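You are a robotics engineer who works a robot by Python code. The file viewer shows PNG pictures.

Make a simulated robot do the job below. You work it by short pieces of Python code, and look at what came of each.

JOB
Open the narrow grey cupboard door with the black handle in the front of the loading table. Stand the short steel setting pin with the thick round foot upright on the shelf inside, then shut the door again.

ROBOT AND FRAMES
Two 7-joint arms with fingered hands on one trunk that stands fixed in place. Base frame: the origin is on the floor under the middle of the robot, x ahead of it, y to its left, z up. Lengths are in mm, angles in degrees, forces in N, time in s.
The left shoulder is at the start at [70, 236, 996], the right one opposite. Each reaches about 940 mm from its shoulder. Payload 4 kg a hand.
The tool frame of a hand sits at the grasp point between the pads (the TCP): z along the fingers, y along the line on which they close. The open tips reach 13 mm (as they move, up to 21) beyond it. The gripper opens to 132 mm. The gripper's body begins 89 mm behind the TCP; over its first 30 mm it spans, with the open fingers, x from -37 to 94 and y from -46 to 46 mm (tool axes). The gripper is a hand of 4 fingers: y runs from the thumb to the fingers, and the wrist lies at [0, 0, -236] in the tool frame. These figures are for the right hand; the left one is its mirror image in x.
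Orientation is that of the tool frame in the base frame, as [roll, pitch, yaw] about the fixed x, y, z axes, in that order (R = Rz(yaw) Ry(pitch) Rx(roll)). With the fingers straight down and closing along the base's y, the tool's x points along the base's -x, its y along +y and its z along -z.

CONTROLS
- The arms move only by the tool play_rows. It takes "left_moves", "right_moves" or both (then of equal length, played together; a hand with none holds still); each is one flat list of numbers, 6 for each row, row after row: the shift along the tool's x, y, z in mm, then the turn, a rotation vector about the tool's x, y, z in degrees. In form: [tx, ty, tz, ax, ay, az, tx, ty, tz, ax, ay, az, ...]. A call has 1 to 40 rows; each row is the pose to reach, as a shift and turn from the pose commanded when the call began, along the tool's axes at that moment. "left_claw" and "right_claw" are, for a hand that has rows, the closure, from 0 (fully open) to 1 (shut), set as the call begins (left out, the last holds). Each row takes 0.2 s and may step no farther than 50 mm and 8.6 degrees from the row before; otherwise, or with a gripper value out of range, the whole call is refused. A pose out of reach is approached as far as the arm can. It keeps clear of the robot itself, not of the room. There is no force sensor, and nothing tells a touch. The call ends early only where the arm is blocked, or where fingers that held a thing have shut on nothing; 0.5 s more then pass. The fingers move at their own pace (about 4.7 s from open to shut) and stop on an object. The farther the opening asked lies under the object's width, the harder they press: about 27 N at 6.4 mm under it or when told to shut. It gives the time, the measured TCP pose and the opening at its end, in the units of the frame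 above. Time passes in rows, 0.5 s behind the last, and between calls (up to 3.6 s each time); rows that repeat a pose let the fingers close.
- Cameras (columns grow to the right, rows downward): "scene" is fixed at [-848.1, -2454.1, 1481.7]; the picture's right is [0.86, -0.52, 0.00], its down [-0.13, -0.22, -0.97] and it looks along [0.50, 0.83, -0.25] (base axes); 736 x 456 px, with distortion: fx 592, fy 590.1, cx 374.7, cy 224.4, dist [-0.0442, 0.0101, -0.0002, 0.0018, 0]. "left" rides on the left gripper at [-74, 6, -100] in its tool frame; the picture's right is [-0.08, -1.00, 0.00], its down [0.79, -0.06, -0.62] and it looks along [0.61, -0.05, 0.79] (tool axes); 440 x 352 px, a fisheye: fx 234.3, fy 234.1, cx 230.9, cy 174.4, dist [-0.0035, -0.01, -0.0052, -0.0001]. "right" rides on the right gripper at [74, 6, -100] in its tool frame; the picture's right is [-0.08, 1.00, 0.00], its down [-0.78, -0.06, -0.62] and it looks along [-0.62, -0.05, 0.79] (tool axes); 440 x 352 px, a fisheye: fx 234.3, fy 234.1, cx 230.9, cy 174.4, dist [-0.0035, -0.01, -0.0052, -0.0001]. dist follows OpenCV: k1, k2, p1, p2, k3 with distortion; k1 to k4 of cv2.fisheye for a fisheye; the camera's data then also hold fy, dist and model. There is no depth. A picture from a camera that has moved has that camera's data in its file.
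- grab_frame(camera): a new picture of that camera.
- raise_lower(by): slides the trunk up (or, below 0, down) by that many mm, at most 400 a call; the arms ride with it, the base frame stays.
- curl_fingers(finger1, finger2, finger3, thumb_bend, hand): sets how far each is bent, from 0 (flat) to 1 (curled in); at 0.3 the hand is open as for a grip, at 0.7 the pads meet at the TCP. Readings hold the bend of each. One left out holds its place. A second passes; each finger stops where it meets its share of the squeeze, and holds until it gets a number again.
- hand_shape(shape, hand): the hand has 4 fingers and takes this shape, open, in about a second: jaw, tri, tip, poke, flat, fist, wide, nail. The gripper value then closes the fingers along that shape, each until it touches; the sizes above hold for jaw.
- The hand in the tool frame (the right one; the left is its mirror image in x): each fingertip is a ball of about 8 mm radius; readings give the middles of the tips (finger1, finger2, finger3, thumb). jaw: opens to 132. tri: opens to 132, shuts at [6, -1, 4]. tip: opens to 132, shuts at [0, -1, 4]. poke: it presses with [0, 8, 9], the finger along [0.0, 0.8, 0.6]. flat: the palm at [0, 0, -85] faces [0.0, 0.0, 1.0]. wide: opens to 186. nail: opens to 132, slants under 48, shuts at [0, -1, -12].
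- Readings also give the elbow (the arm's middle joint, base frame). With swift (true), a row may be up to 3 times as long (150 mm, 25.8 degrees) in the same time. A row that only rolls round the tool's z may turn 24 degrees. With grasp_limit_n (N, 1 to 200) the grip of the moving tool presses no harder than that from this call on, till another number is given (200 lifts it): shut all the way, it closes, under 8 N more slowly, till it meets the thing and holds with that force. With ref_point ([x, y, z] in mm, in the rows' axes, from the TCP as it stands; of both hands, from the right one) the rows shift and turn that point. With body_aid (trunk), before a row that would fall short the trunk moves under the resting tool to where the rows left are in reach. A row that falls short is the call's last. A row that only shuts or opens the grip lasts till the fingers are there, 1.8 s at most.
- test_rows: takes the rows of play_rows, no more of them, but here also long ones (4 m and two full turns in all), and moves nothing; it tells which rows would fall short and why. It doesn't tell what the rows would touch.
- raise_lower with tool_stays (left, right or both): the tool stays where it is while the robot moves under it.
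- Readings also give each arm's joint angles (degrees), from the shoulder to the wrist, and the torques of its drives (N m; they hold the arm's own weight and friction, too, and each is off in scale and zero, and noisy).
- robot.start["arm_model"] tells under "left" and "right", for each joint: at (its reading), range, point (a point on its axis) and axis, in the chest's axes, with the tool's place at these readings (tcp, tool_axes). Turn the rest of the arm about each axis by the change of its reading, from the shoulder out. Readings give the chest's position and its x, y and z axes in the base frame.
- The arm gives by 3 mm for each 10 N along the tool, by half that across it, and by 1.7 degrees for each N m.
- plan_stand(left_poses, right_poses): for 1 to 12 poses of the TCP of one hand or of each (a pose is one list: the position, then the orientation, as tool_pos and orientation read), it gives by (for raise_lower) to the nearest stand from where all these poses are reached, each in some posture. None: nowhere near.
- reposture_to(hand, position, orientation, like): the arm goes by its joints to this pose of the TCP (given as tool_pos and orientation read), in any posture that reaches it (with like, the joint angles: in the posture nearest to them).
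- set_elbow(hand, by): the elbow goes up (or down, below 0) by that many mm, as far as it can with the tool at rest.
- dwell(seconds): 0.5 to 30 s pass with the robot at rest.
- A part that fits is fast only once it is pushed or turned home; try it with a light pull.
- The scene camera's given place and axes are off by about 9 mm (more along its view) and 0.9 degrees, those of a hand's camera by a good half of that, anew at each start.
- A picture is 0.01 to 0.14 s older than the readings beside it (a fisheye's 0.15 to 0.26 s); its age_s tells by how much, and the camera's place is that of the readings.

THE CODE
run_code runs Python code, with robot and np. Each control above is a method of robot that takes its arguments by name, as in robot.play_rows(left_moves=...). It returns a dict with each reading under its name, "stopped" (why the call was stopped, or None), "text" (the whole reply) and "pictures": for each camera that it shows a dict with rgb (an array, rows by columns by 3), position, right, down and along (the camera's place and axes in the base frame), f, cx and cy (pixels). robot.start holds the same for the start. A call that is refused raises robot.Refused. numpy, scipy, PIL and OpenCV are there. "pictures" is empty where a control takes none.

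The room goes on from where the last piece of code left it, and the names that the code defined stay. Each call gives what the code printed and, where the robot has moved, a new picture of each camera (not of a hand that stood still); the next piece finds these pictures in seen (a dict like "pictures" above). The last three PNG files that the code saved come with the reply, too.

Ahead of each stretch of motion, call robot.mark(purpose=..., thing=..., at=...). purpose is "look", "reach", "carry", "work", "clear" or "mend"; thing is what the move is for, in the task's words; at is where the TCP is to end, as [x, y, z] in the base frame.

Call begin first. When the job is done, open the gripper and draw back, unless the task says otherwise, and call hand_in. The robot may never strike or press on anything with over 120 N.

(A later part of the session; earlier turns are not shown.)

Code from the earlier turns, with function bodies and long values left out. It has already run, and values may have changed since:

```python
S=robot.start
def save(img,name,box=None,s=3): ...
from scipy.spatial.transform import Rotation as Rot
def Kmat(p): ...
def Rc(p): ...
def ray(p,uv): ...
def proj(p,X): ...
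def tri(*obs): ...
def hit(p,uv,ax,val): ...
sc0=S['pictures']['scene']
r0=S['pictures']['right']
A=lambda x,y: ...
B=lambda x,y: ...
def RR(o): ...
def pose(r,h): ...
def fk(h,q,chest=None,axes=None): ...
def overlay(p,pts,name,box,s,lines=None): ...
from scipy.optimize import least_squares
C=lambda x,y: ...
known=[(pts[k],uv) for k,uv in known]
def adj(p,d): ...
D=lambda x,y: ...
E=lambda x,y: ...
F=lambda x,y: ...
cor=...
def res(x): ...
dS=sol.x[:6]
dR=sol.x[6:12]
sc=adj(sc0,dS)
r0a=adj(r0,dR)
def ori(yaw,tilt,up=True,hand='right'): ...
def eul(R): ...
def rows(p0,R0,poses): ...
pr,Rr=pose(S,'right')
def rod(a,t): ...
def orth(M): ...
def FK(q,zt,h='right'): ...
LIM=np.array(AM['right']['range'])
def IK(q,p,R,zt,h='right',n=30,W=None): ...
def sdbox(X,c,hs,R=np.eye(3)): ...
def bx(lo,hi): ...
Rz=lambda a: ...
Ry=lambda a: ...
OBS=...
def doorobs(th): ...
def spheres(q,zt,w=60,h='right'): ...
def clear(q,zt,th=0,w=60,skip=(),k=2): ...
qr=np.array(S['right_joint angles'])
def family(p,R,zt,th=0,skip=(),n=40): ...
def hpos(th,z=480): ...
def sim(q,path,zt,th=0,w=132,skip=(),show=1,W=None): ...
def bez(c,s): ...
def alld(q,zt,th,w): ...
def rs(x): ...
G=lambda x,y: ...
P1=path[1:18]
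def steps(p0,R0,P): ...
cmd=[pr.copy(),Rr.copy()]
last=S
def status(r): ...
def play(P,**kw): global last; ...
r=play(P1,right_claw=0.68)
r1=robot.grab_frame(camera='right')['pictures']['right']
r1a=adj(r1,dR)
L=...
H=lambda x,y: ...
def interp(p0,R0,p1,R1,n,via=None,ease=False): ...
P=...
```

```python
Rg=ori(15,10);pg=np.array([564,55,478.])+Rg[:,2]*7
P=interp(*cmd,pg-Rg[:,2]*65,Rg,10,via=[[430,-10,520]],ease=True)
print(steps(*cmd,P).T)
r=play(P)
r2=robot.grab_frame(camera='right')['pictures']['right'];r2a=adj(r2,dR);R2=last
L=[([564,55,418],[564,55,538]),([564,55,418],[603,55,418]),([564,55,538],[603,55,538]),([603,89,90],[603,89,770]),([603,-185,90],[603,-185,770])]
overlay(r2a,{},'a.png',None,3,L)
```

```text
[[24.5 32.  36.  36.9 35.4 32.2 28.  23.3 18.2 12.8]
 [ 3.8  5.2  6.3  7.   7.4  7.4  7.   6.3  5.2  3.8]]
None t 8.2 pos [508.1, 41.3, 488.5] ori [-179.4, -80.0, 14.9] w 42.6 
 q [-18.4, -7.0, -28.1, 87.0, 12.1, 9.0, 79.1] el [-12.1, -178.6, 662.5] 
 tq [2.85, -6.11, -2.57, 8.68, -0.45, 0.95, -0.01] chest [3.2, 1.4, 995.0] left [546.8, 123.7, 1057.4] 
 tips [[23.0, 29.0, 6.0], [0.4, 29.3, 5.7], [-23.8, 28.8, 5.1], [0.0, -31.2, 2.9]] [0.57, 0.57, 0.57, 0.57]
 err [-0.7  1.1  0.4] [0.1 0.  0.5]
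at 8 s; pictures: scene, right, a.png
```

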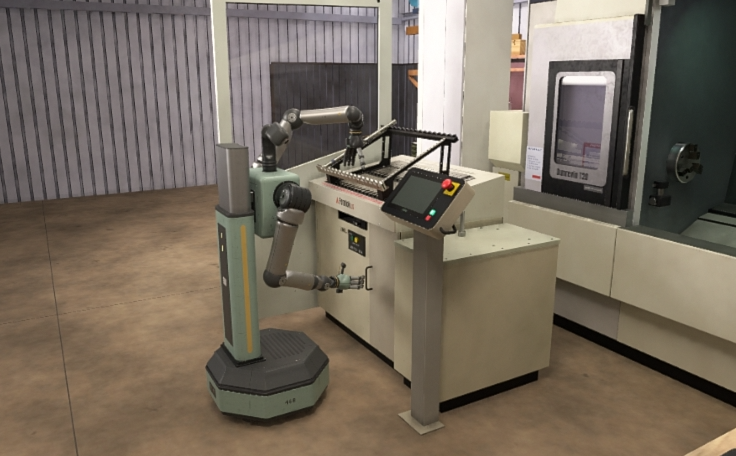

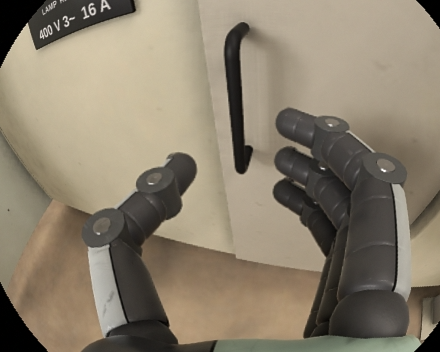

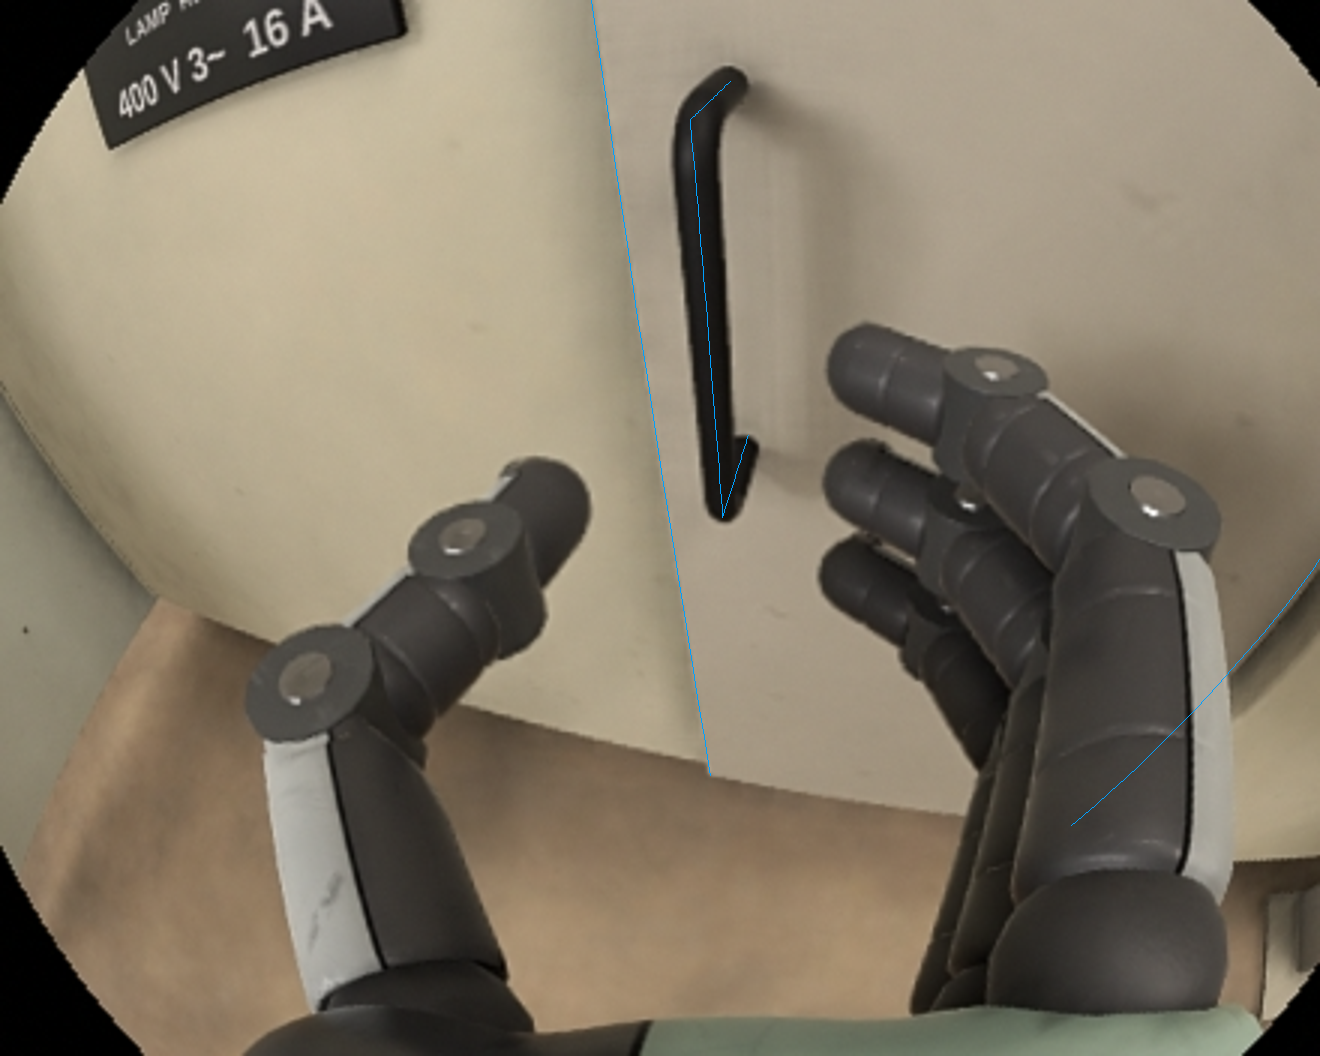

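```python
CAM={'s':sc0,'0':r0,'1':r1,'2':r2}
cor2={k:{'s':a,'0':b} for k,(a,b) in cor.items()}
cor2['hroot'].update({'1':H(440,797),'2':B(744,448)})
cor2['hroot_t']={'s':D(228,537),'1':H(795,330),'2':B(730,83)}
cor2['doorbl'].update({'1':B(540,738),'2':B(710,775)})
cor2['cabbot'].update({'1':B(610,990)})
cor2['plBR']={'s':D(178,466),'1':B(737,342),'2':B(404,35)}
cor2['plBL']={'s':D(61,408),'1':B(643,212),'2':B(110,150),'0':B(1288,411)}
cor2['plTR']={'s':D(178,330),'1':B(820,212)}
cor2['yellow']={'s':D(112,348),'1':B(727,191),'0':B(1267,445)}
cor2['tabBL']={'s':A(312,868),'1':B(440,385),'0':B(1275,281)}
del cor2['tabBL']
tipobs=[([23,29,5.5],B(868,365)),([0,29,5.5],B(862,478)),([-23,29,5.5],B(855,574)),([0,-31,3.5],B(551,505))]
def bundle(CAM,cor2,x0=None):
    def res(x):
        cams={k:adj(c,x[:6] if k=='s' else x[6:12]) for k,c in CAM.items()};o=[]
        for X,uv in known: o+=list((proj(cams['s'],X)[0]-uv)/0.5)
        Xs=x[12:].reshape(-1,3);dd=dict(zip(cor2,Xs))
        for X,ob in zip(Xs,cor2.values()):
            for k,uv in ob.items(): o+=list((proj(cams[k],X)[0]-uv)/0.7)
        o+=list(x[:3]/np.array([6,6,12]))+list(x[3:6]/0.6)+list(x[6:9]/3)+list(x[9:12]/0.35)
        o+=[(dd['pf1'][2]-8)/5,(dd['pf2'][2]-8)/5]+list((dd['cabtop']-dd['cabbot'])[:2]/3)+list((dd['hroot']-dd['hroot_t'])[:2]/1)
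        p,R=pose(R2,'right')
        for X,uv in tipobs:o+=list((proj(cams['2'],p+R@np.array(X))[0]-uv)/1.5)
        return np.array(o)
    x0=np.r_[dS,dR,np.concatenate([tri(*[(adj(CAM[k],dS if k=='s' else dR),uv) for k,uv in ob.items()])[0] for ob in cor2.values()])]
    so=least_squares(res,x0,loss='soft_l1');print(so.x[:12].round(2).tolist(),so.fun)
    dd=dict(zip(cor2,so.x[12:].reshape(-1,3)))
    for k,X in dd.items():print(k,X)
    return so.x[:6],so.x[6:12],dd
dS,dR,PT=bundle(CAM,cor2)
sc,r0a,r1a,r2a=adj(sc0,dS),adj(r0,dR),adj(r1,dR),adj(r2,dR)
def vline(*obs):
    A=[];b=[]
    for p,uv in obs:
        o,d=ray(p,uv);n=np.array([-d[1],d[0]]);n/=np.linalg.norm(n);A.append(n);b.append(n@o[:2])
    x=np.linalg.lstsq(np.array(A),np.array(b),rcond=None)[0];return x,np.array(A)@x-b
print('bar',vline((r1a,H(445,565)),(r2a,B(708,320)),(sc,D(184,620)),(r0a,B(1056,321))))
print('door right edge',[hit(r1a,B(*u),0,603) for u in[(627,977),(940,852),(1300,610)]],vline((r1a,B(940,852)),(r2a,B(1270,630))))
```

```text
[0.29, 6.14, 13.77, 0.74, -0.78, 0.03, -2.95, -0.42, -1.85, -0.21, 0.14, 0.09] [ 0.2 -0.1  0.1 -0.  -0.1 -0.   0.2 -0.1  0.5  0.4  0.6 -0.1  0.6  0.3  0.5  0.2 -1.6  0.4  0.4 -1.   0.  -0.6 -0.1  1.2  0.1  0.5  0.1 -0.4  0.  -0.3 -0.3
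  0.3 -0.1 -0.1 -1.7 -0.5 -0.2 -0.3 -0.1 -0.4  0.2 -0.   0.1 -0.1 -0.4  0.  -0.  -0.1  0.   0.5  0.3 -0.2 -0.6  0.4 -0.1  0.2  0.2 -0.1  0.  -0.2  0.  -0.1
 -0.  -0.  -1.1  0.7 -0.1  0.4 -0.5 -0.5  0.2  0.3 -0.4  0.  -0.2 -0.1  0.1 -0.   0.   0.  -0.7 -0.2 -0.5  0.8  0.2 -0.3  0.7  0.1 -0.1 -0.8 -0.1  0.2  0.1
 -0.3  0.4  0.6  1.5 -0.5  0.   1.   1.1  1.2 -1.3  0.1 -1.  -0.1 -0.6 -0.6  0.4  0.3 -0.1 -0.1 -0.9 -0.1 -0.1  0.6  0.4  0.5  0.2 -0.2 -0.  -1.3 -1.2 -0.2]
pinfoot [ 898.9 -288.3  754.2]
cabtop [ 575.6 -191.3  732.9]
cabbot [ 578.2 -191.2   84.5]
doorbl [601.   87.1  98.4]
hcorner [566.   54.9 423.5]
hroot [598.4  55.2 419.4]
tablow [ 584.3 -185.5  774.8]
pf1 [ 439.3 -631.7    7.5]
pf2 [ 438.8 -450.3    7.4]
bolt [ 607.6 -214.9  744. ]
hroot_t [598.5  54.5 541.8]
plBR [616.1 157.9 564.9]
plBL [613.1 344.1 565.1]
plTR [619.  160.8 672.6]
yellow [605.8 238.7 640.5]
bar (array([563. ,  54.8]), array([-0.1,  0. ,  0.1, -0.1]))
door right edge [array([ 603. , -184.1,   81.2]), array([ 603., -184.,  512.]), array([ 603. , -184.1,  728.3])] (array([ 598.2, -183.8]), array([0., 0.]))
at 8 s; pictures: none, as the robot has not moved
```

```python
BAR=np.array([563,55,480.])
Rg=ori(9,7);pg=BAR+Rg[:,2]*8
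P=interp(*cmd,pg,Rg,5,ease=True)
print(robot.test_rows(right_moves=rows(*cmd,P))['text'])
r=play(P,right_claw=0.78)
r=play([(pg,Rg)],right_claw=1.0)
r3=robot.grab_frame(camera='right')['pictures']['right'];save(r3['rgb'],'a.png',None,3)
```

```text
every row is in reach
right fingertips at the last pose, as now bent (base frame): [[582.0, 29.0, 502.0], [579.0, 29.0, 480.0], [576.0, 28.0, 457.0], [568.0, 88.0, 480.0]]
None t 10.3 pos [570.6, 56.6, 479.7] ori [-179.2, -82.9, 8.6] w 27.9 
 q [-2.3, -7.1, -40.8, 68.7, 32.8, 12.2, 94.0] el [78.1, -171.7, 652.3] 
 tq [6.94, -7.84, -1.31, 8.49, 0.06, 0.89, -0.05] chest [3.6, 1.5, 994.8] left [546.8, 123.7, 1057.4] 
 tips [[23.7, 23.0, 5.2], [0.4, 23.0, 4.4], [-23.4, 23.1, 4.9], [-0.2, -23.8, 4.3]] [0.61, 0.61, 0.61, 0.62]
 err [-0.2  0.4  0.7] [0.1 0.1 0.4]
None t 12.4 pos [572.2, 56.5, 481.1] ori [179.7, -83.1, 9.2] w 0.0 
 q [-2.0, -7.7, -40.7, 68.2, 33.2, 12.4, 93.8] el [84.8, -167.8, 652.4] 
 tq [5.67, -7.57, -1.03, 8.23, 0.71, 1.09, 0.06] chest [2.4, 0.2, 996.1] left [546.9, 124.0, 1057.4] 
 tips [[23.7, -4.0, -0.6], [0.4, 9.1, 5.1], [-23.6, 0.1, 2.8], [0.4, -2.6, 1.7]] [0.76, 0.69, 0.74, 0.73]
 err [1.4 0.3 2.1] [-0.  -0.1 -0.1]
at 12 s; pictures: scene, right, a.png
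```

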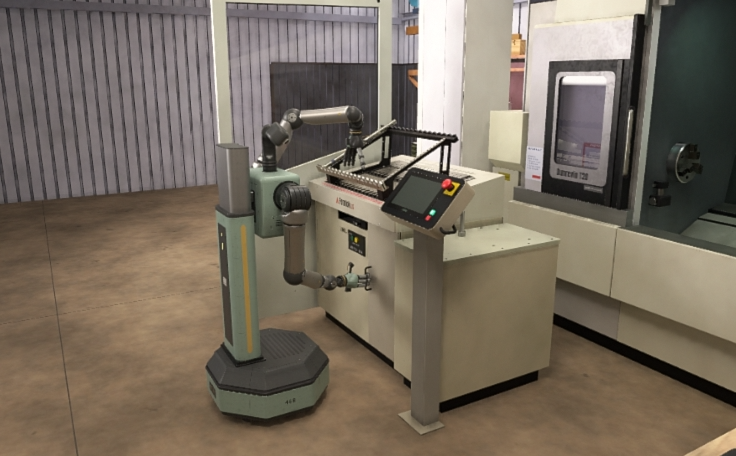

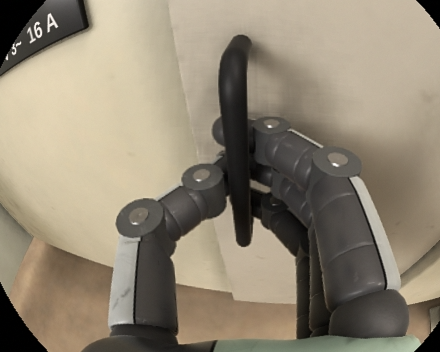

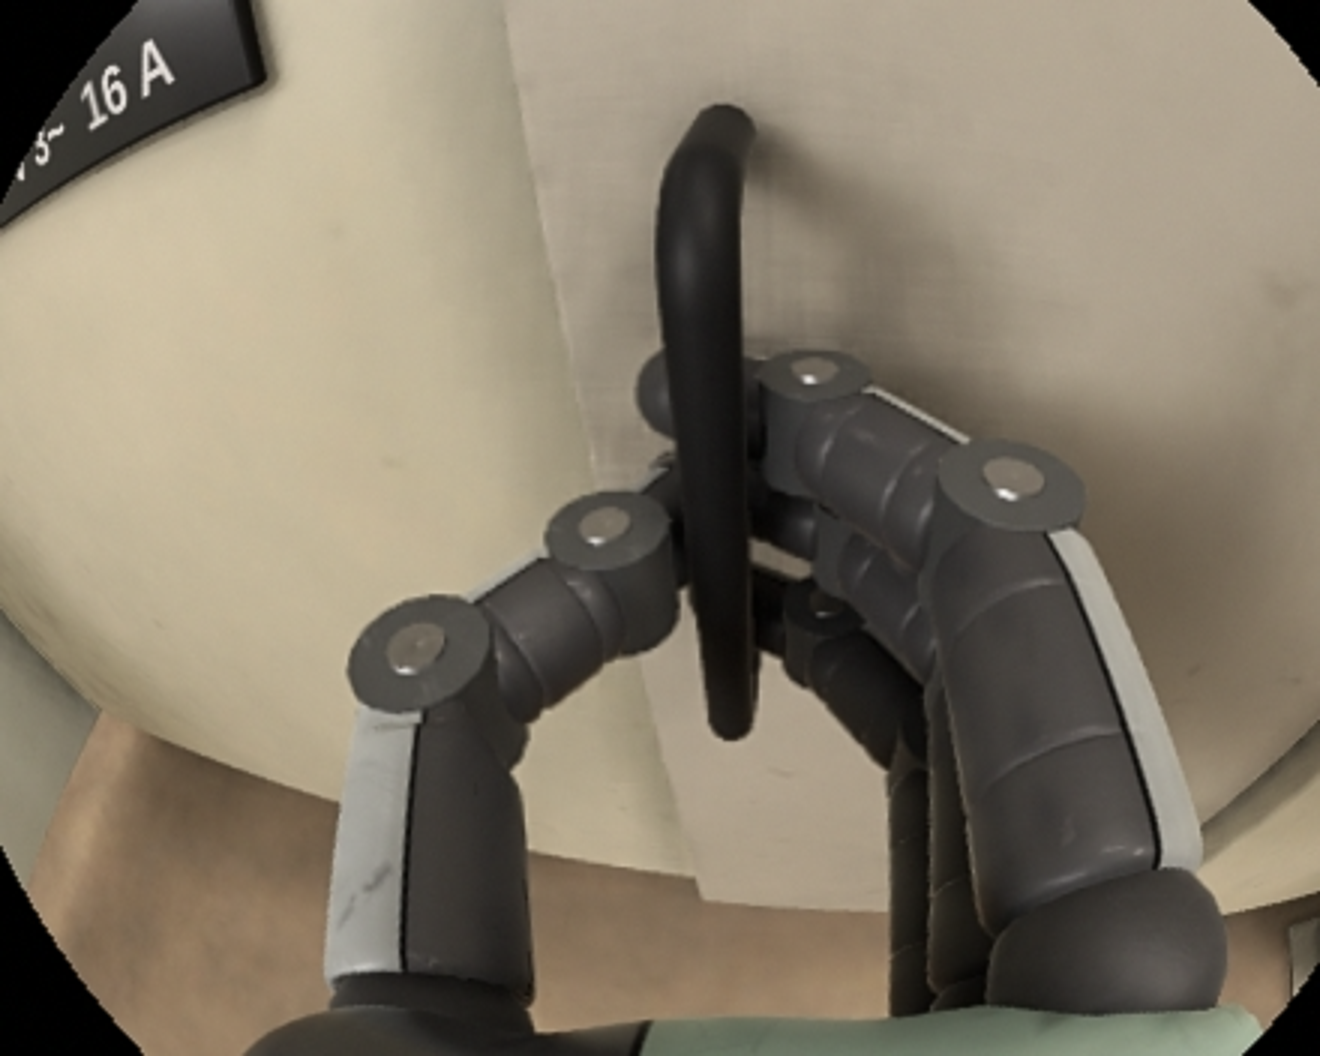

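```python
HG=np.array([603,-184,0.])
def arc(th,yaw,depth=9,tilt=7):
    R=ori(yaw,tilt);return HG+Rz(th)@(BAR-HG)+R[:,2]*depth,R
yawf=lambda t:9+t*(72-9)/90
ths=[1,3,6,10,15,20,26,32,38,44,50]
P=[arc(t,yawf(t)) for t in ths]
robot.mark(purpose='work',thing='narrow grey cupboard door',at=[float(v) for v in arc(90,72)[0]])
r=play(P)
r4=robot.grab_frame(camera='right')['pictures']['right'];r4a=adj(r4,dR);s4=adj(robot.grab_frame(camera='scene')['pictures']['scene'],dS)
def doorlines(th,HG=HG):
    f=lambda X:HG+Rz(th)@(np.array(X,float)-HG)
    L=[([563,55,419],[563,55,542]),([563,55,419],[599,55,419]),([563,55,542],[599,55,542]),([600,87,98],[600,87,770]),([600,-184,98],[600,-184,770]),([600,87,98],[600,-184,98]),([600,87,770],[600,-184,770])]
    return [(f(a),f(b)) for a,b in L]
overlay(r4a,{},'a.png',None,3,doorlines(50));overlay(s4,{},'b.png',(290,190,430,400),6,doorlines(50))
```

```text
None t 15.1 pos [399.3, -55.1, 481.0] ori [179.6, -82.9, 44.3] w 0.0 
 q [-15.2, 37.0, -46.0, 97.7, 10.2, 20.5, 107.3] el [17.9, -427.3, 708.5] 
 tq [2.53, 4.4, 1.76, 7.98, 0.3, 1.25, 0.0] chest [2.5, -1.1, 996.3] left [545.6, 121.5, 1056.6] 
 tips [[22.9, -7.3, -0.8], [0.1, 12.0, 7.2], [-23.4, -2.5, 2.0], [-0.3, 1.5, 0.4]] [0.77, 0.67, 0.75, 0.72]
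 err [-1.3 -0.3  2.1] [-0.1  0.  -0.1]
at 15 s; pictures: scene, right, a.png, b.png
```

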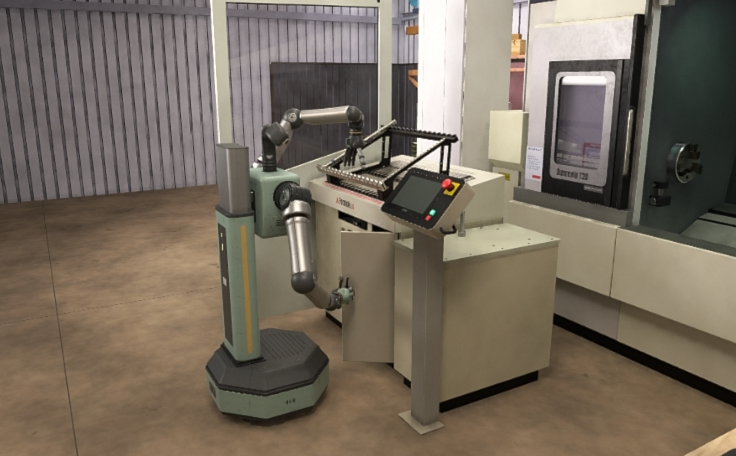

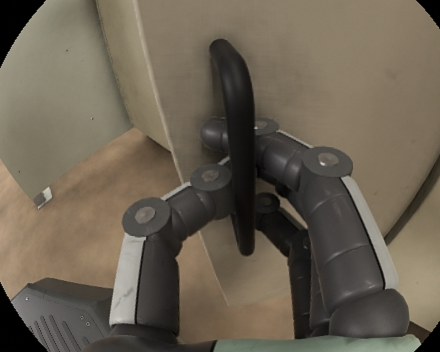

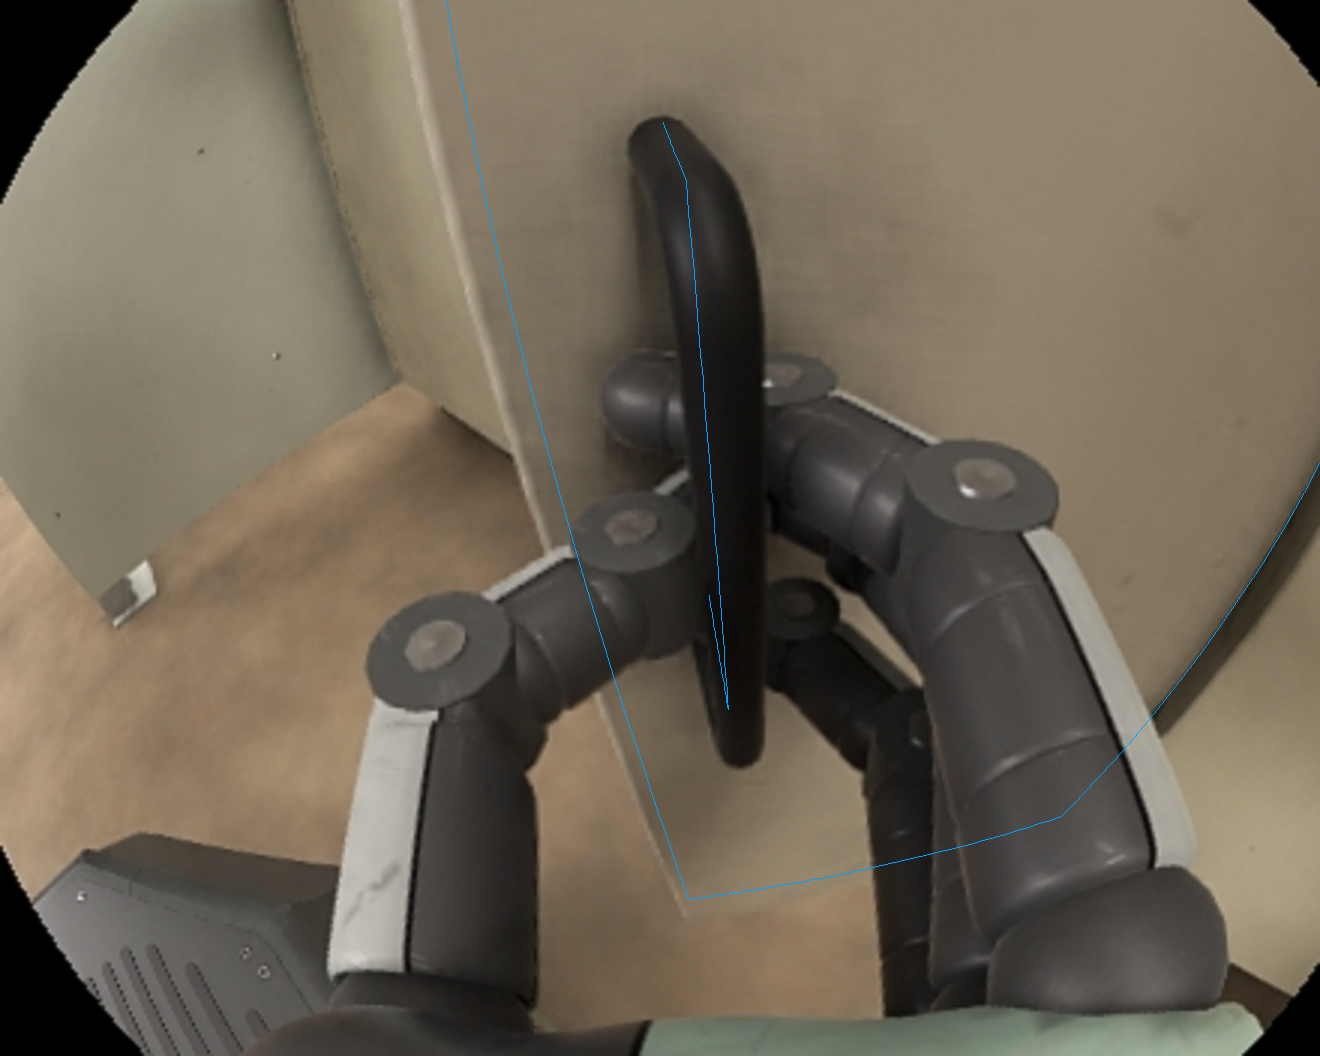

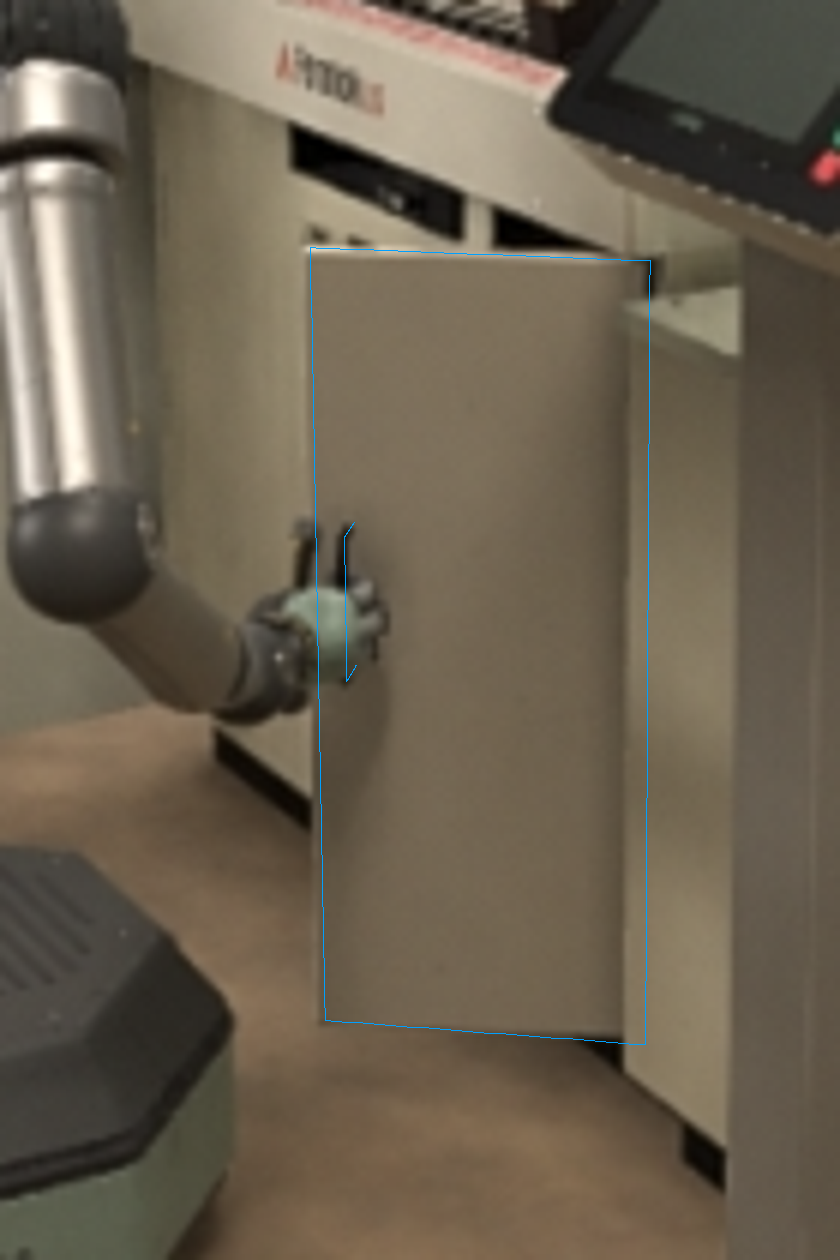

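```python
HINGE=np.array([600,-184,0.])
OBS['frontL']=bx([613,80,0],[1250,750,775])
def doorobs(th): 
    R=Rz(th);return {'door':(HINGE+R@np.array([6,137,432]),np.array([6,137,340.]),R),'handle':(HINGE+R@np.array([-21,239,480]),np.array([21,5,66.]),R)}
I=lambda x,y:((x+.5)/6+290-.5,(y+.5)/6+190-.5)
print('jamb',hit(s4,I(493,225),0,615),hit(s4,I(493,210),0,615))
for th in(90,100):
  for yaw in(-12,0):
    print(th,yaw);family([690,-30,510],ori(yaw,10),960,th,n=25)
```

```text
jamb [615.   81.6 739.1] [615.   81.5 752.3]
90 -12
   [  8. -23. -17.  64.  35.   9.  80.] [147. -91. 652.] [(-11, 'chest', 'up'), (42, 'frontL', 'palm')]
   [ 16. -11. -42.  59.  53.  -5. 101.] [ 187. -147.  644.] [(19, 'chest', 'up'), (42, 'frontL', 'palm')]
   [  70.   -4. -133.   66.  -28.  -82. -107.] [ 389. -190.  826.] [(-19, 'door', 'fore'), (42, 'frontL', 'palm')]
   [ 28.  -2. -72.  54.  65. -28. 122.] [ 243. -191.  661.] [(15, 'door', 'fore'), (42, 'frontL', 'palm')]
   [  62.    2. -132.   63.   39.  -80. -171.] [ 368. -224.  779.] [(-44, 'door', 'fore'), (42, 'frontL', 'palm')]
90 0
   [  3. -23.  -6.  74.  10.   4.  69.] [117. -96. 644.] [(-9, 'chest', 'up'), (54, 'frontL', 'thumb')]
   [  8.  -8. -29.  72.  30.  -2.  90.] [ 143. -170.  626.] [(31, 'chest', 'up'), (52, 'door', 'fore')]
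   [ 14.   1. -46.  70.  42. -10. 105.] [ 178. -216.  630.] [(24, 'door', 'fore'), (53, 'frontL', 'thumb')]
   [  67.    6. -140.   70.   44.  -71. -171.] [ 380. -251.  801.] [(-48, 'door', 'fore'), (54, 'frontL', 'thumb')]
   [ 23.   7. -65.  68.  51. -20. 119.] [ 220. -249.  646.] [(-6, 'door', 'fore'), (36, 'handle', 'fore')]
   [ 36.  11. -90.  66.  58. -36. 136.] [ 277. -273.  682.] [(-39, 'door', 'fore'), (16, 'handle', 'fore')]
100 -12
   [  8. -23. -17.  64.  35.   9.  80.] [147. -91. 652.] [(-11, 'chest', 'up'), (42, 'frontL', 'palm')]
   [ 16. -11. -41.  59.  53.  -5. 101.] [ 186. -146.  644.] [(18, 'chest', 'up'), (42, 'frontL', 'palm')]
   [  71.   -9. -136.   61.  -46.  -78.  -88.] [ 385. -161.  830.] [(23, 'door', 'elbow'), (42, 'frontL', 'palm')]
   [ 32.  -1. -80.  53.  67. -35. 127.] [ 258. -199.  669.] [(21, 'door', 'elbow'), (42, 'frontL', 'palm')]
   [  70.   -1. -133.   68.  -11.  -83. -123.] [ 388. -207.  820.] [(-9, 'door', 'fore'), (42, 'frontL', 'palm')]
   [  65.    2. -133.   66.   27.  -82. -159.] [ 376. -223.  794.] [(-38, 'door', 'fore'), (42, 'frontL', 'palm')]
100 0
   [  3. -23.  -6.  74.  10.   4.  69.] [117. -96. 644.] [(-9, 'chest', 'up'), (54, 'frontL', 'thumb')]
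   [  6. -12. -22.  73.  25.  -0.  84.] [ 133. -149.  628.] [(20, 'chest', 'up'), (54, 'frontL', 'thumb')]
   [ 15.   1. -48.  70.  43. -11. 107.] [ 183. -220.  631.] [(54, 'frontL', 'thumb'), (56, 'door', 'fore')]
   [  74.    2. -147.   74.   21.  -77. -143.] [ 398. -229.  840.] [(-25, 'door', 'fore'), (53, 'frontL', 'thumb')]
   [  66.    6. -140.   70.   44.  -71. -171.] [ 380. -251.  800.] [(-42, 'door', 'fore'), (53, 'frontL', 'thumb')]
   [ 29.  10. -76.  67.  55. -27. 127.] [ 246. -263.  661.] [(2, 'door', 'fore'), (54, 'frontL', 'thumb')]
at 15 s; pictures: none, as the robot has not moved
```

```python
HG=np.array([602,-184,0.])
ths=[54,60,66,72,77,81,84,86,88]
P=[arc(t,yawf(t),depth=10) for t in ths]
print(robot.test_rows(right_moves=rows(*cmd,P+[arc(97,78)]))['text'])
r=play(P)
def snap():
    global rc,ss
    rc=adj(robot.grab_frame(camera='right')['pictures']['right'],dR);ss=adj(robot.grab_frame(camera='scene')['pictures']['scene'],dS);return rc,ss
r5a,s5=snap()
overlay(rc,{},'a.png',None,3,doorlines(88,HG));overlay(ss,{},'b.png',(290,190,430,400),6,doorlines(88,HG))
```

```text
every row is in reach
right fingertips at the last pose, as now bent (base frame): [[364.0, -240.0, 503.0], [384.0, -239.0, 479.0], [367.0, -243.0, 457.0], [372.0, -243.0, 480.0]]
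None t 17.4 pos [365.9, -207.1, 479.3] ori [-179.1, -83.0, 69.8] w 0.0 
 q [-2.3, 58.0, -49.3, 84.1, -12.8, 53.2, 110.5] el [81.1, -516.7, 789.3] 
 tq [4.04, 12.95, 3.38, 4.38, -0.23, 1.62, -0.11] chest [3.9, -1.3, 995.8] left [545.9, 121.4, 1056.7] 
 tips [[22.7, -8.6, -1.5], [-0.4, 13.5, 8.0], [-22.2, -0.9, 3.9], [0.3, 4.2, -1.3]] [0.77, 0.66, 0.74, 0.72]
 err [ 0.8 -1.8  0.5] [0.  0.1 0.1]
at 17 s; pictures: scene, right, a.png, b.png
```

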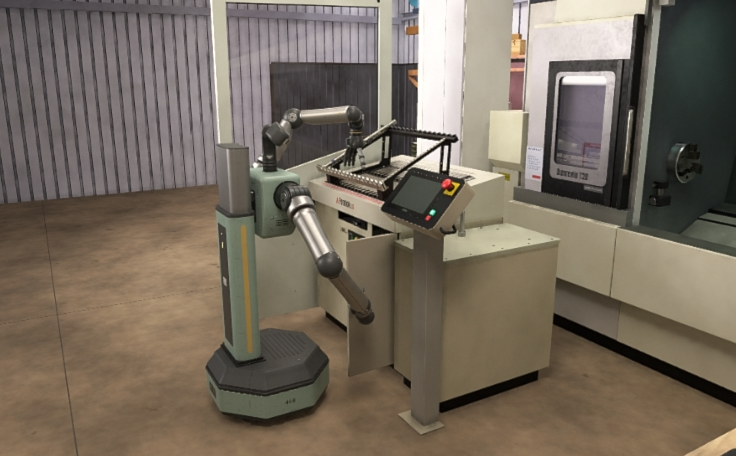

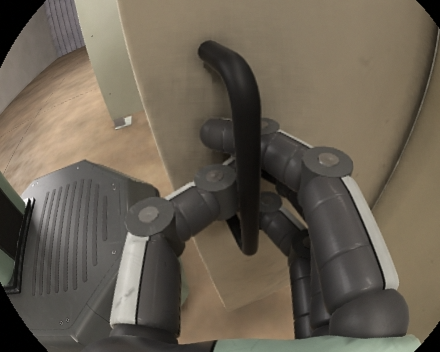

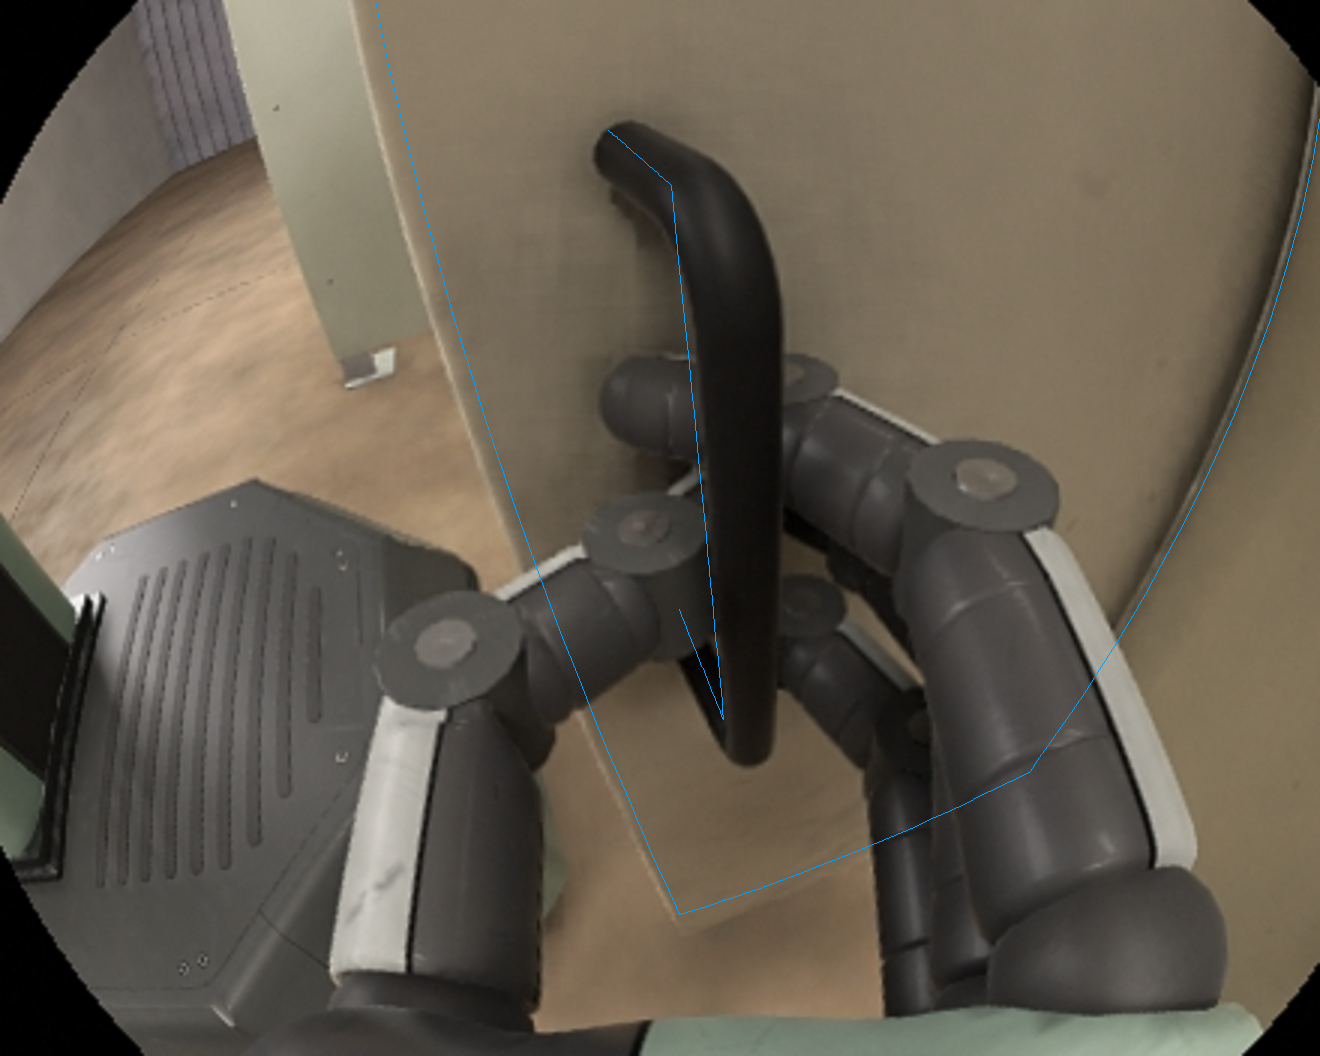

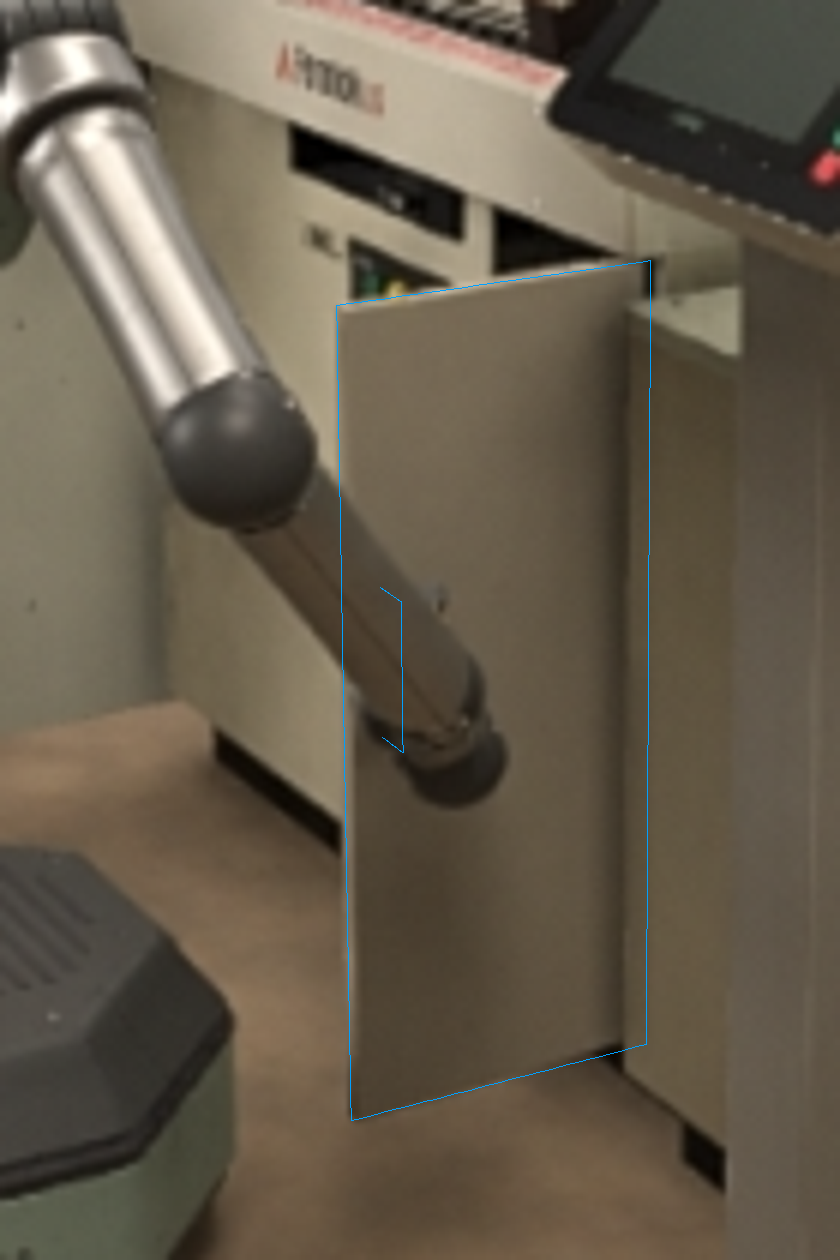

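```python
Rg15=ori(15,10);pg15=np.array([564,55,478.])+Rg15[:,2]*7
segs=[P1,interp(*P1[-1],pg15-Rg15[:,2]*65,Rg15,10,via=[[430,-10,520]],ease=True)]
segs.append(interp(*segs[-1][-1],pg,Rg,5,ease=True));segs.append([arc(t,yawf(t)) for t in [1,3,6,10,15,20,26,32,38,44,50]]);segs.append(P)
Qs=[qr,[-28.8,31.3,7.8,128.2,-48.6,13.6,85.0],[-18.4,-7.0,-28.1,87.0,12.1,9.0,79.1],[-2.3,-7.1,-40.8,68.7,32.8,12.2,94.0],[-15.2,37.0,-46.0,97.7,10.2,20.5,107.3],last['right_joint angles']]
def nullv(q,zt):
    P,t,T,Ax=FK(q,zt);J=np.r_[np.cross(Ax,t-P).T/1000,Ax.T*0.3];return np.linalg.svd(J)[2][-1]
MID=LIM.mean(1);HR=(LIM[:,1]-LIM[:,0])/2
def sim2(q,path,zt,k,mode):
    Q=[];q=np.array(q,float)
    for p,R in path:
        n=nullv(q,zt);u=(MID-q)/HR
        g=[MID-q,u*100,u/HR*1e4,u**3*100,np.sign(u)*np.maximum(0,abs(u)-0.6)*200][mode]
        q,e=IK(q+k*n*(n@g),np.array(p,float),R,zt);Q.append(q)
    return Q
for mode in range(5):
  for k in((0,0.02,0.05,0.1,0.2) if mode==0 else(0.02,0.05,0.1,0.2)):
    o=[]
    for i,sg in enumerate(segs):
        q=sim2(Qs[i],sg,996,k,mode)[-1];n=nullv(q,996);n*=-np.sign(n[2]);o.append(n@(q-np.array(Qs[i+1])))
    print(mode,k,np.array(o))
```

```text
0 0 [-19.5 -35.4 -29.3  -1.2   2.6]
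0 0.02 [-15.5 -31.4 -31.3 -12.3  -5. ]
0 0.05 [104.7 -26.3 -34.3 -25.4 -15. ]
0 0.1 [ 98.7 -20.3 -38.6 -40.1 -28.6]
0 0.2 [ 91.  -14.3 -45.4 -53.9 -47.5]
1 0.02 [-13.7 -28.4 -29.4  -7.1  -1.1]
1 0.05 [107.3 -19.6 -29.6 -14.1  -6.1]
1 0.1 [103.2  -8.8 -30.  -22.  -12.9]
1 0.2 [ 97.3   2.7 -30.8 -29.2 -22.4]
2 0.02 [-11.2 -26.  -28.1  -4.    1.2]
2 0.05 [108.8 -14.3 -26.5  -7.3  -0.6]
2 0.1 [106.4  -0.4 -24.3 -10.8  -3.2]
2 0.2 [102.   14.  -21.1 -13.4  -6.6]
3 0.02 [-14.  -32.  -27.5  -1.1   1.5]
3 0.05 [ -6.7 -27.3 -25.   -0.9  -0.2]
3 0.1 [  1.8 -20.3 -21.   -0.9  -2.8]
3 0.2 [105.8  -8.8 -14.4  -1.1  -7.8]
4 0.02 [-14.4 -33.6 -27.7  -0.1   2. ]
4 0.05 [ -7.5 -31.  -25.3   1.5   1.2]
4 0.1 [ -0.1 -26.7 -21.6   3.9  -0.2]
4 0.2 [111.3 -19.  -14.9   8.   -2.7]
at 17 s; pictures: none, as the robot has not moved
```

```python
PIN=np.array([899,-289,740.])
qn=np.array(last['right_joint angles'])
Rp=ori(-3,8)
pa=np.array([505,-282,670.])
PA=interp(*cmd,pa,Rp,14,via=[cmd[0]-cmd[1][:,2]*130,[450,-300,560]],ease=True)
print(steps(*cmd,PA).T)
Q=sim(qn,PA,996,90,w=28)
zt=996+150
PB=interp(pa+[0,0,150],Rp,PIN+[0,0,80],Rp,10)
Q=sim(Q[-1],PB,zt,90,w=60)
print(robot.test_rows(right_moves=rows(*cmd,PA))['text'])
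```

```text
[[15.8 17.8 18.1 17.8 18.5 20.6 23.5 26.3 28.  28.3 27.1 24.5 20.7 16. ]
 [ 3.2  4.1  4.9  5.6  6.1  6.4  6.5  6.5  6.4  6.1  5.6  4.9  4.1  3.2]]
0 [ 360. -220.  481.] [ -7.  58. -46.  85.  -9.  53. 112.] 0.0 [  67. -519.  795.] [(5, 'handle', 'fing'), (12, 'door', 'thumb')]
1 [ 357. -237.  485.] [-13.  59. -41.  86.  -4.  52. 115.] 0.0 [  49. -523.  801.] [(8, 'handle', 'thumb'), (28, 'door', 'thumb')]
2 [ 357. -254.  491.] [-20.  60. -36.  88.   1.  51. 118.] 0.0 [  30. -525.  808.] [(10, 'handle', 'thumb'), (43, 'door', 'thumb')]
3 [ 360. -270.  499.] [-26.  59. -31.  91.   6.  48. 122.] 0.0 [  11. -526.  814.] [(17, 'handle', 'thumb'), (57, 'door', 'thumb')]
4 [ 369. -282.  510.] [-32.  59. -27.  94.  11.  44. 125.] 0.0 [  -5. -525.  819.] [(26, 'handle', 'thumb'), (68, 'door', 'thumb')]
5 [ 382. -291.  523.] [-36.  58. -23.  98.  16.  38. 127.] 0.0 [ -19. -523.  822.] [(33, 'handle', 'thumb'), (75, 'door', 'thumb')]
6 [ 398. -296.  539.] [-39.  57. -20. 103.  19.  31. 128.] 0.0 [ -31. -519.  822.] [(42, 'handle', 'thumb'), (79, 'door', 'thumb')]
7 [ 417. -298.  557.] [-40.  55. -18. 108.  22.  23. 128.] 0.0 [ -39. -514.  819.] [(43, 'handle', 'thumb'), (80, 'door', 'thumb')]
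8 [ 437. -297.  577.] [-40.  53. -17. 113.  24.  15. 127.] 0.0 [ -45. -506.  810.] [(51, 'handle', 'thumb'), (76, 'door', 'thumb')]
9 [ 456. -294.  598.] [-38.  50. -16. 117.  26.   6. 124.] 0.1 [ -49. -495.  797.] [(65, 'handle', 'thumb'), (70, 'door', 'thumb')]
10 [ 473. -291.  619.] [-36.  46. -17. 121.  28.  -2. 120.] 0.0 [ -50. -480.  780.] [(60, 'door', 'thumb'), (74, 'handle', 'palm')]
11 [ 487. -287.  639.] [-33.  42. -18. 125.  30.  -9. 116.] 0.0 [ -48. -462.  760.] [(52, 'door', 'thumb'), (69, 'cab', 'fing')]
12 [ 498. -284.  656.] [-31.  38. -19. 127.  32. -14. 111.] 0.0 [ -45. -443.  742.] [(44, 'door', 'thumb'), (60, 'cab', 'fing')]
13 [ 505. -282.  670.] [-28.  35. -20. 129.  35. -18. 106.] 0.0 [ -40. -425.  726.] [(39, 'door', 'thumb'), (54, 'cab', 'fing')]
0 [ 544. -283.  820.] [-21.  34. -20. 124.  32. -21. 108.] 0.0 [  -7. -420.  861.] [(0, 'console', 'fing'), (54, 'cab', 'fing')]
1 [ 584. -283.  820.] [-14.  33. -20. 119.  28. -23. 110.] 0.0 [  27. -413.  850.] [(12, 'console', 'fing'), (42, 'apron', 'thumb')]
2 [ 623. -284.  820.] [ -7.  31. -21. 114.  25. -24. 112.] 0.0 [  62. -405.  843.] [(16, 'console', 'palm'), (34, 'apron', 'thumb')]
3 [ 663. -285.  820.] [ -1.  29. -21. 108.  22. -24. 113.] 0.0 [  96. -396.  839.] [(30, 'console', 'palm'), (33, 'apron', 'thumb')]
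4 [ 702. -286.  820.] [  6.  28. -22. 101.  19. -24. 114.] 0.0 [ 130. -385.  838.] [(30, 'console', 'wrist'), (33, 'apron', 'thumb')]
5 [ 741. -286.  820.] [ 12.  25. -22.  93.  17. -22. 115.] 0.0 [ 165. -374.  841.] [(28, 'console', 'wrist'), (34, 'apron', 'thumb')]
6 [ 781. -287.  820.] [ 18.  23. -23.  85.  14. -20. 116.] 0.0 [ 200. -360.  848.] [(21, 'console', 'fore'), (35, 'apron', 'thumb')]
7 [ 820. -288.  820.] [ 25.  21. -24.  76.  12. -18. 117.] 0.0 [ 235. -345.  860.] [(12, 'console', 'fore'), (35, 'apron', 'thumb')]
8 [ 860. -288.  820.] [ 32.  18. -24.  64.  11. -14. 117.] 0.0 [ 272. -328.  878.] [(7, 'console', 'fore'), (36, 'apron', 'thumb')]
9 [ 899. -289.  820.] [ 40.  14. -25.  50.   9.  -8. 117.] 0.1 [ 311. -308.  905.] [(7, 'console', 'fore'), (37, 'apron', 'thumb')]
every row is in reach
right fingertips at the last pose, as now bent (base frame): [[506.0, -274.0, 694.0], [511.0, -295.0, 670.0], [505.0, -281.0, 648.0], [503.0, -286.0, 671.0]]
at 17 s; pictures: scene
```

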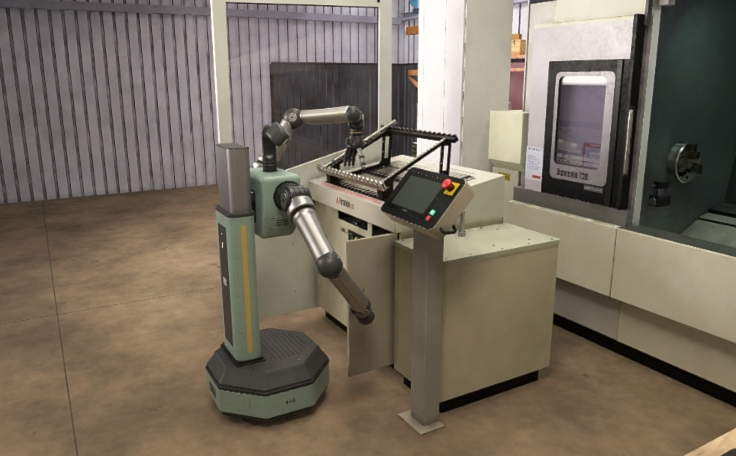

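```python
print('screen LL',tri((sc,E(212,525)),(r0a,B(385,680))),'logo',tri((sc,E(345,603)),(r0a,B(88,620))))
for y in(-740,-760):print(y,[hit(sc,E(*u),1,y) for u in[(603,800),(650,752),(948,330),(965,300),(1048,425),(745,850),(712,897)]])
for y in(-325,-330,-335,-340):print(y,'scene',[hit(sc,E(*u),1,y) for u in[(103,603),(125,572),(385,205),(412,168)]],'\n   hand',[hit(r0a,B(*u),1,y) for u in[(540,490),(545,600),(565,1025),(598,600),(612,1025)]])
print('lower edge',[hit(r0a,B(*u),0,410) for u in[(20,520),(200,500),(420,488)]])
```

```text
screen LL (array([ 442.6, -379.5,  970.7]), array([1.6, 1.6])) logo (array([ 428. , -504.3,  962.6]), array([2., 2.]))
-740 [array([ 385.5, -740. ,  936.5]), array([ 406.2, -740. ,  951.9]), array([ 538.5, -740. , 1096.7]), array([ 546.1, -740. , 1107.3]), array([ 587.9, -740. , 1055.9]), array([ 450.6, -740. ,  908.6]), array([ 435.9, -740. ,  892.6])]
-760 [array([ 371.1, -760. ,  942.8]), array([ 391.5, -760. ,  958. ]), array([ 522.3, -760. , 1101.1]), array([ 529.8, -760. , 1111.6]), array([ 571.1, -760. , 1060.8]), array([ 435.4, -760. ,  915.2]), array([ 420.9, -760. ,  899.4])]
-325 scene [array([ 420.8, -325. ,  928. ]), array([ 431.8, -325. ,  940.3]), array([ 562.9, -325. , 1088.2]), array([ 576.7, -325. , 1103.3])] 
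   hand [array([ 390.8, -325. ,  967. ]), array([ 406.9, -325. ,  981.8]), array([ 457.2, -325. , 1053.1]), array([ 446.1, -325. ,  942. ]), array([ 507. , -325. , 1043.2])]
-330 scene [array([ 417.8, -330. ,  929.2]), array([ 428.7, -330. ,  941.6]), array([ 559.6, -330. , 1089.1]), array([ 573.4, -330. , 1104.2])] 
   hand [array([ 401.4, -330. ,  951.7]), array([ 419.7, -330. ,  968.5]), array([ 476.9, -330. , 1049.5]), array([ 464.1, -330. ,  923.2]), array([ 533.4, -330. , 1038.3])]
-335 scene [array([ 414.8, -335. ,  930.5]), array([ 425.7, -335. ,  942.8]), array([ 556.3, -335. , 1090. ]), array([ 570. , -335. , 1105.1])] 
   hand [array([ 411.9, -335. ,  936.3]), array([ 432.4, -335. ,  955.2]), array([ 496.5, -335. , 1045.9]), array([ 482.2, -335. ,  904.5]), array([ 559.7, -335. , 1033.4])]
-340 scene [array([ 411.9, -340. ,  931.8]), array([ 422.7, -340. ,  944.1]), array([ 553., -340., 1091.]), array([ 566.7, -340. , 1105.9])] 
   hand [array([ 422.5, -340. ,  921. ]), array([ 445.2, -340. ,  941.9]), array([ 516.1, -340. , 1042.3]), array([ 500.3, -340. ,  885.8]), array([ 586.1, -340. , 1028.5])]
lower edge [array([ 410. , -584.5,  924.7]), array([ 410. , -455.1,  928. ]), array([ 410. , -369.1,  933.7])]
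at 17 s; pictures: none, as the robot has not moved
```

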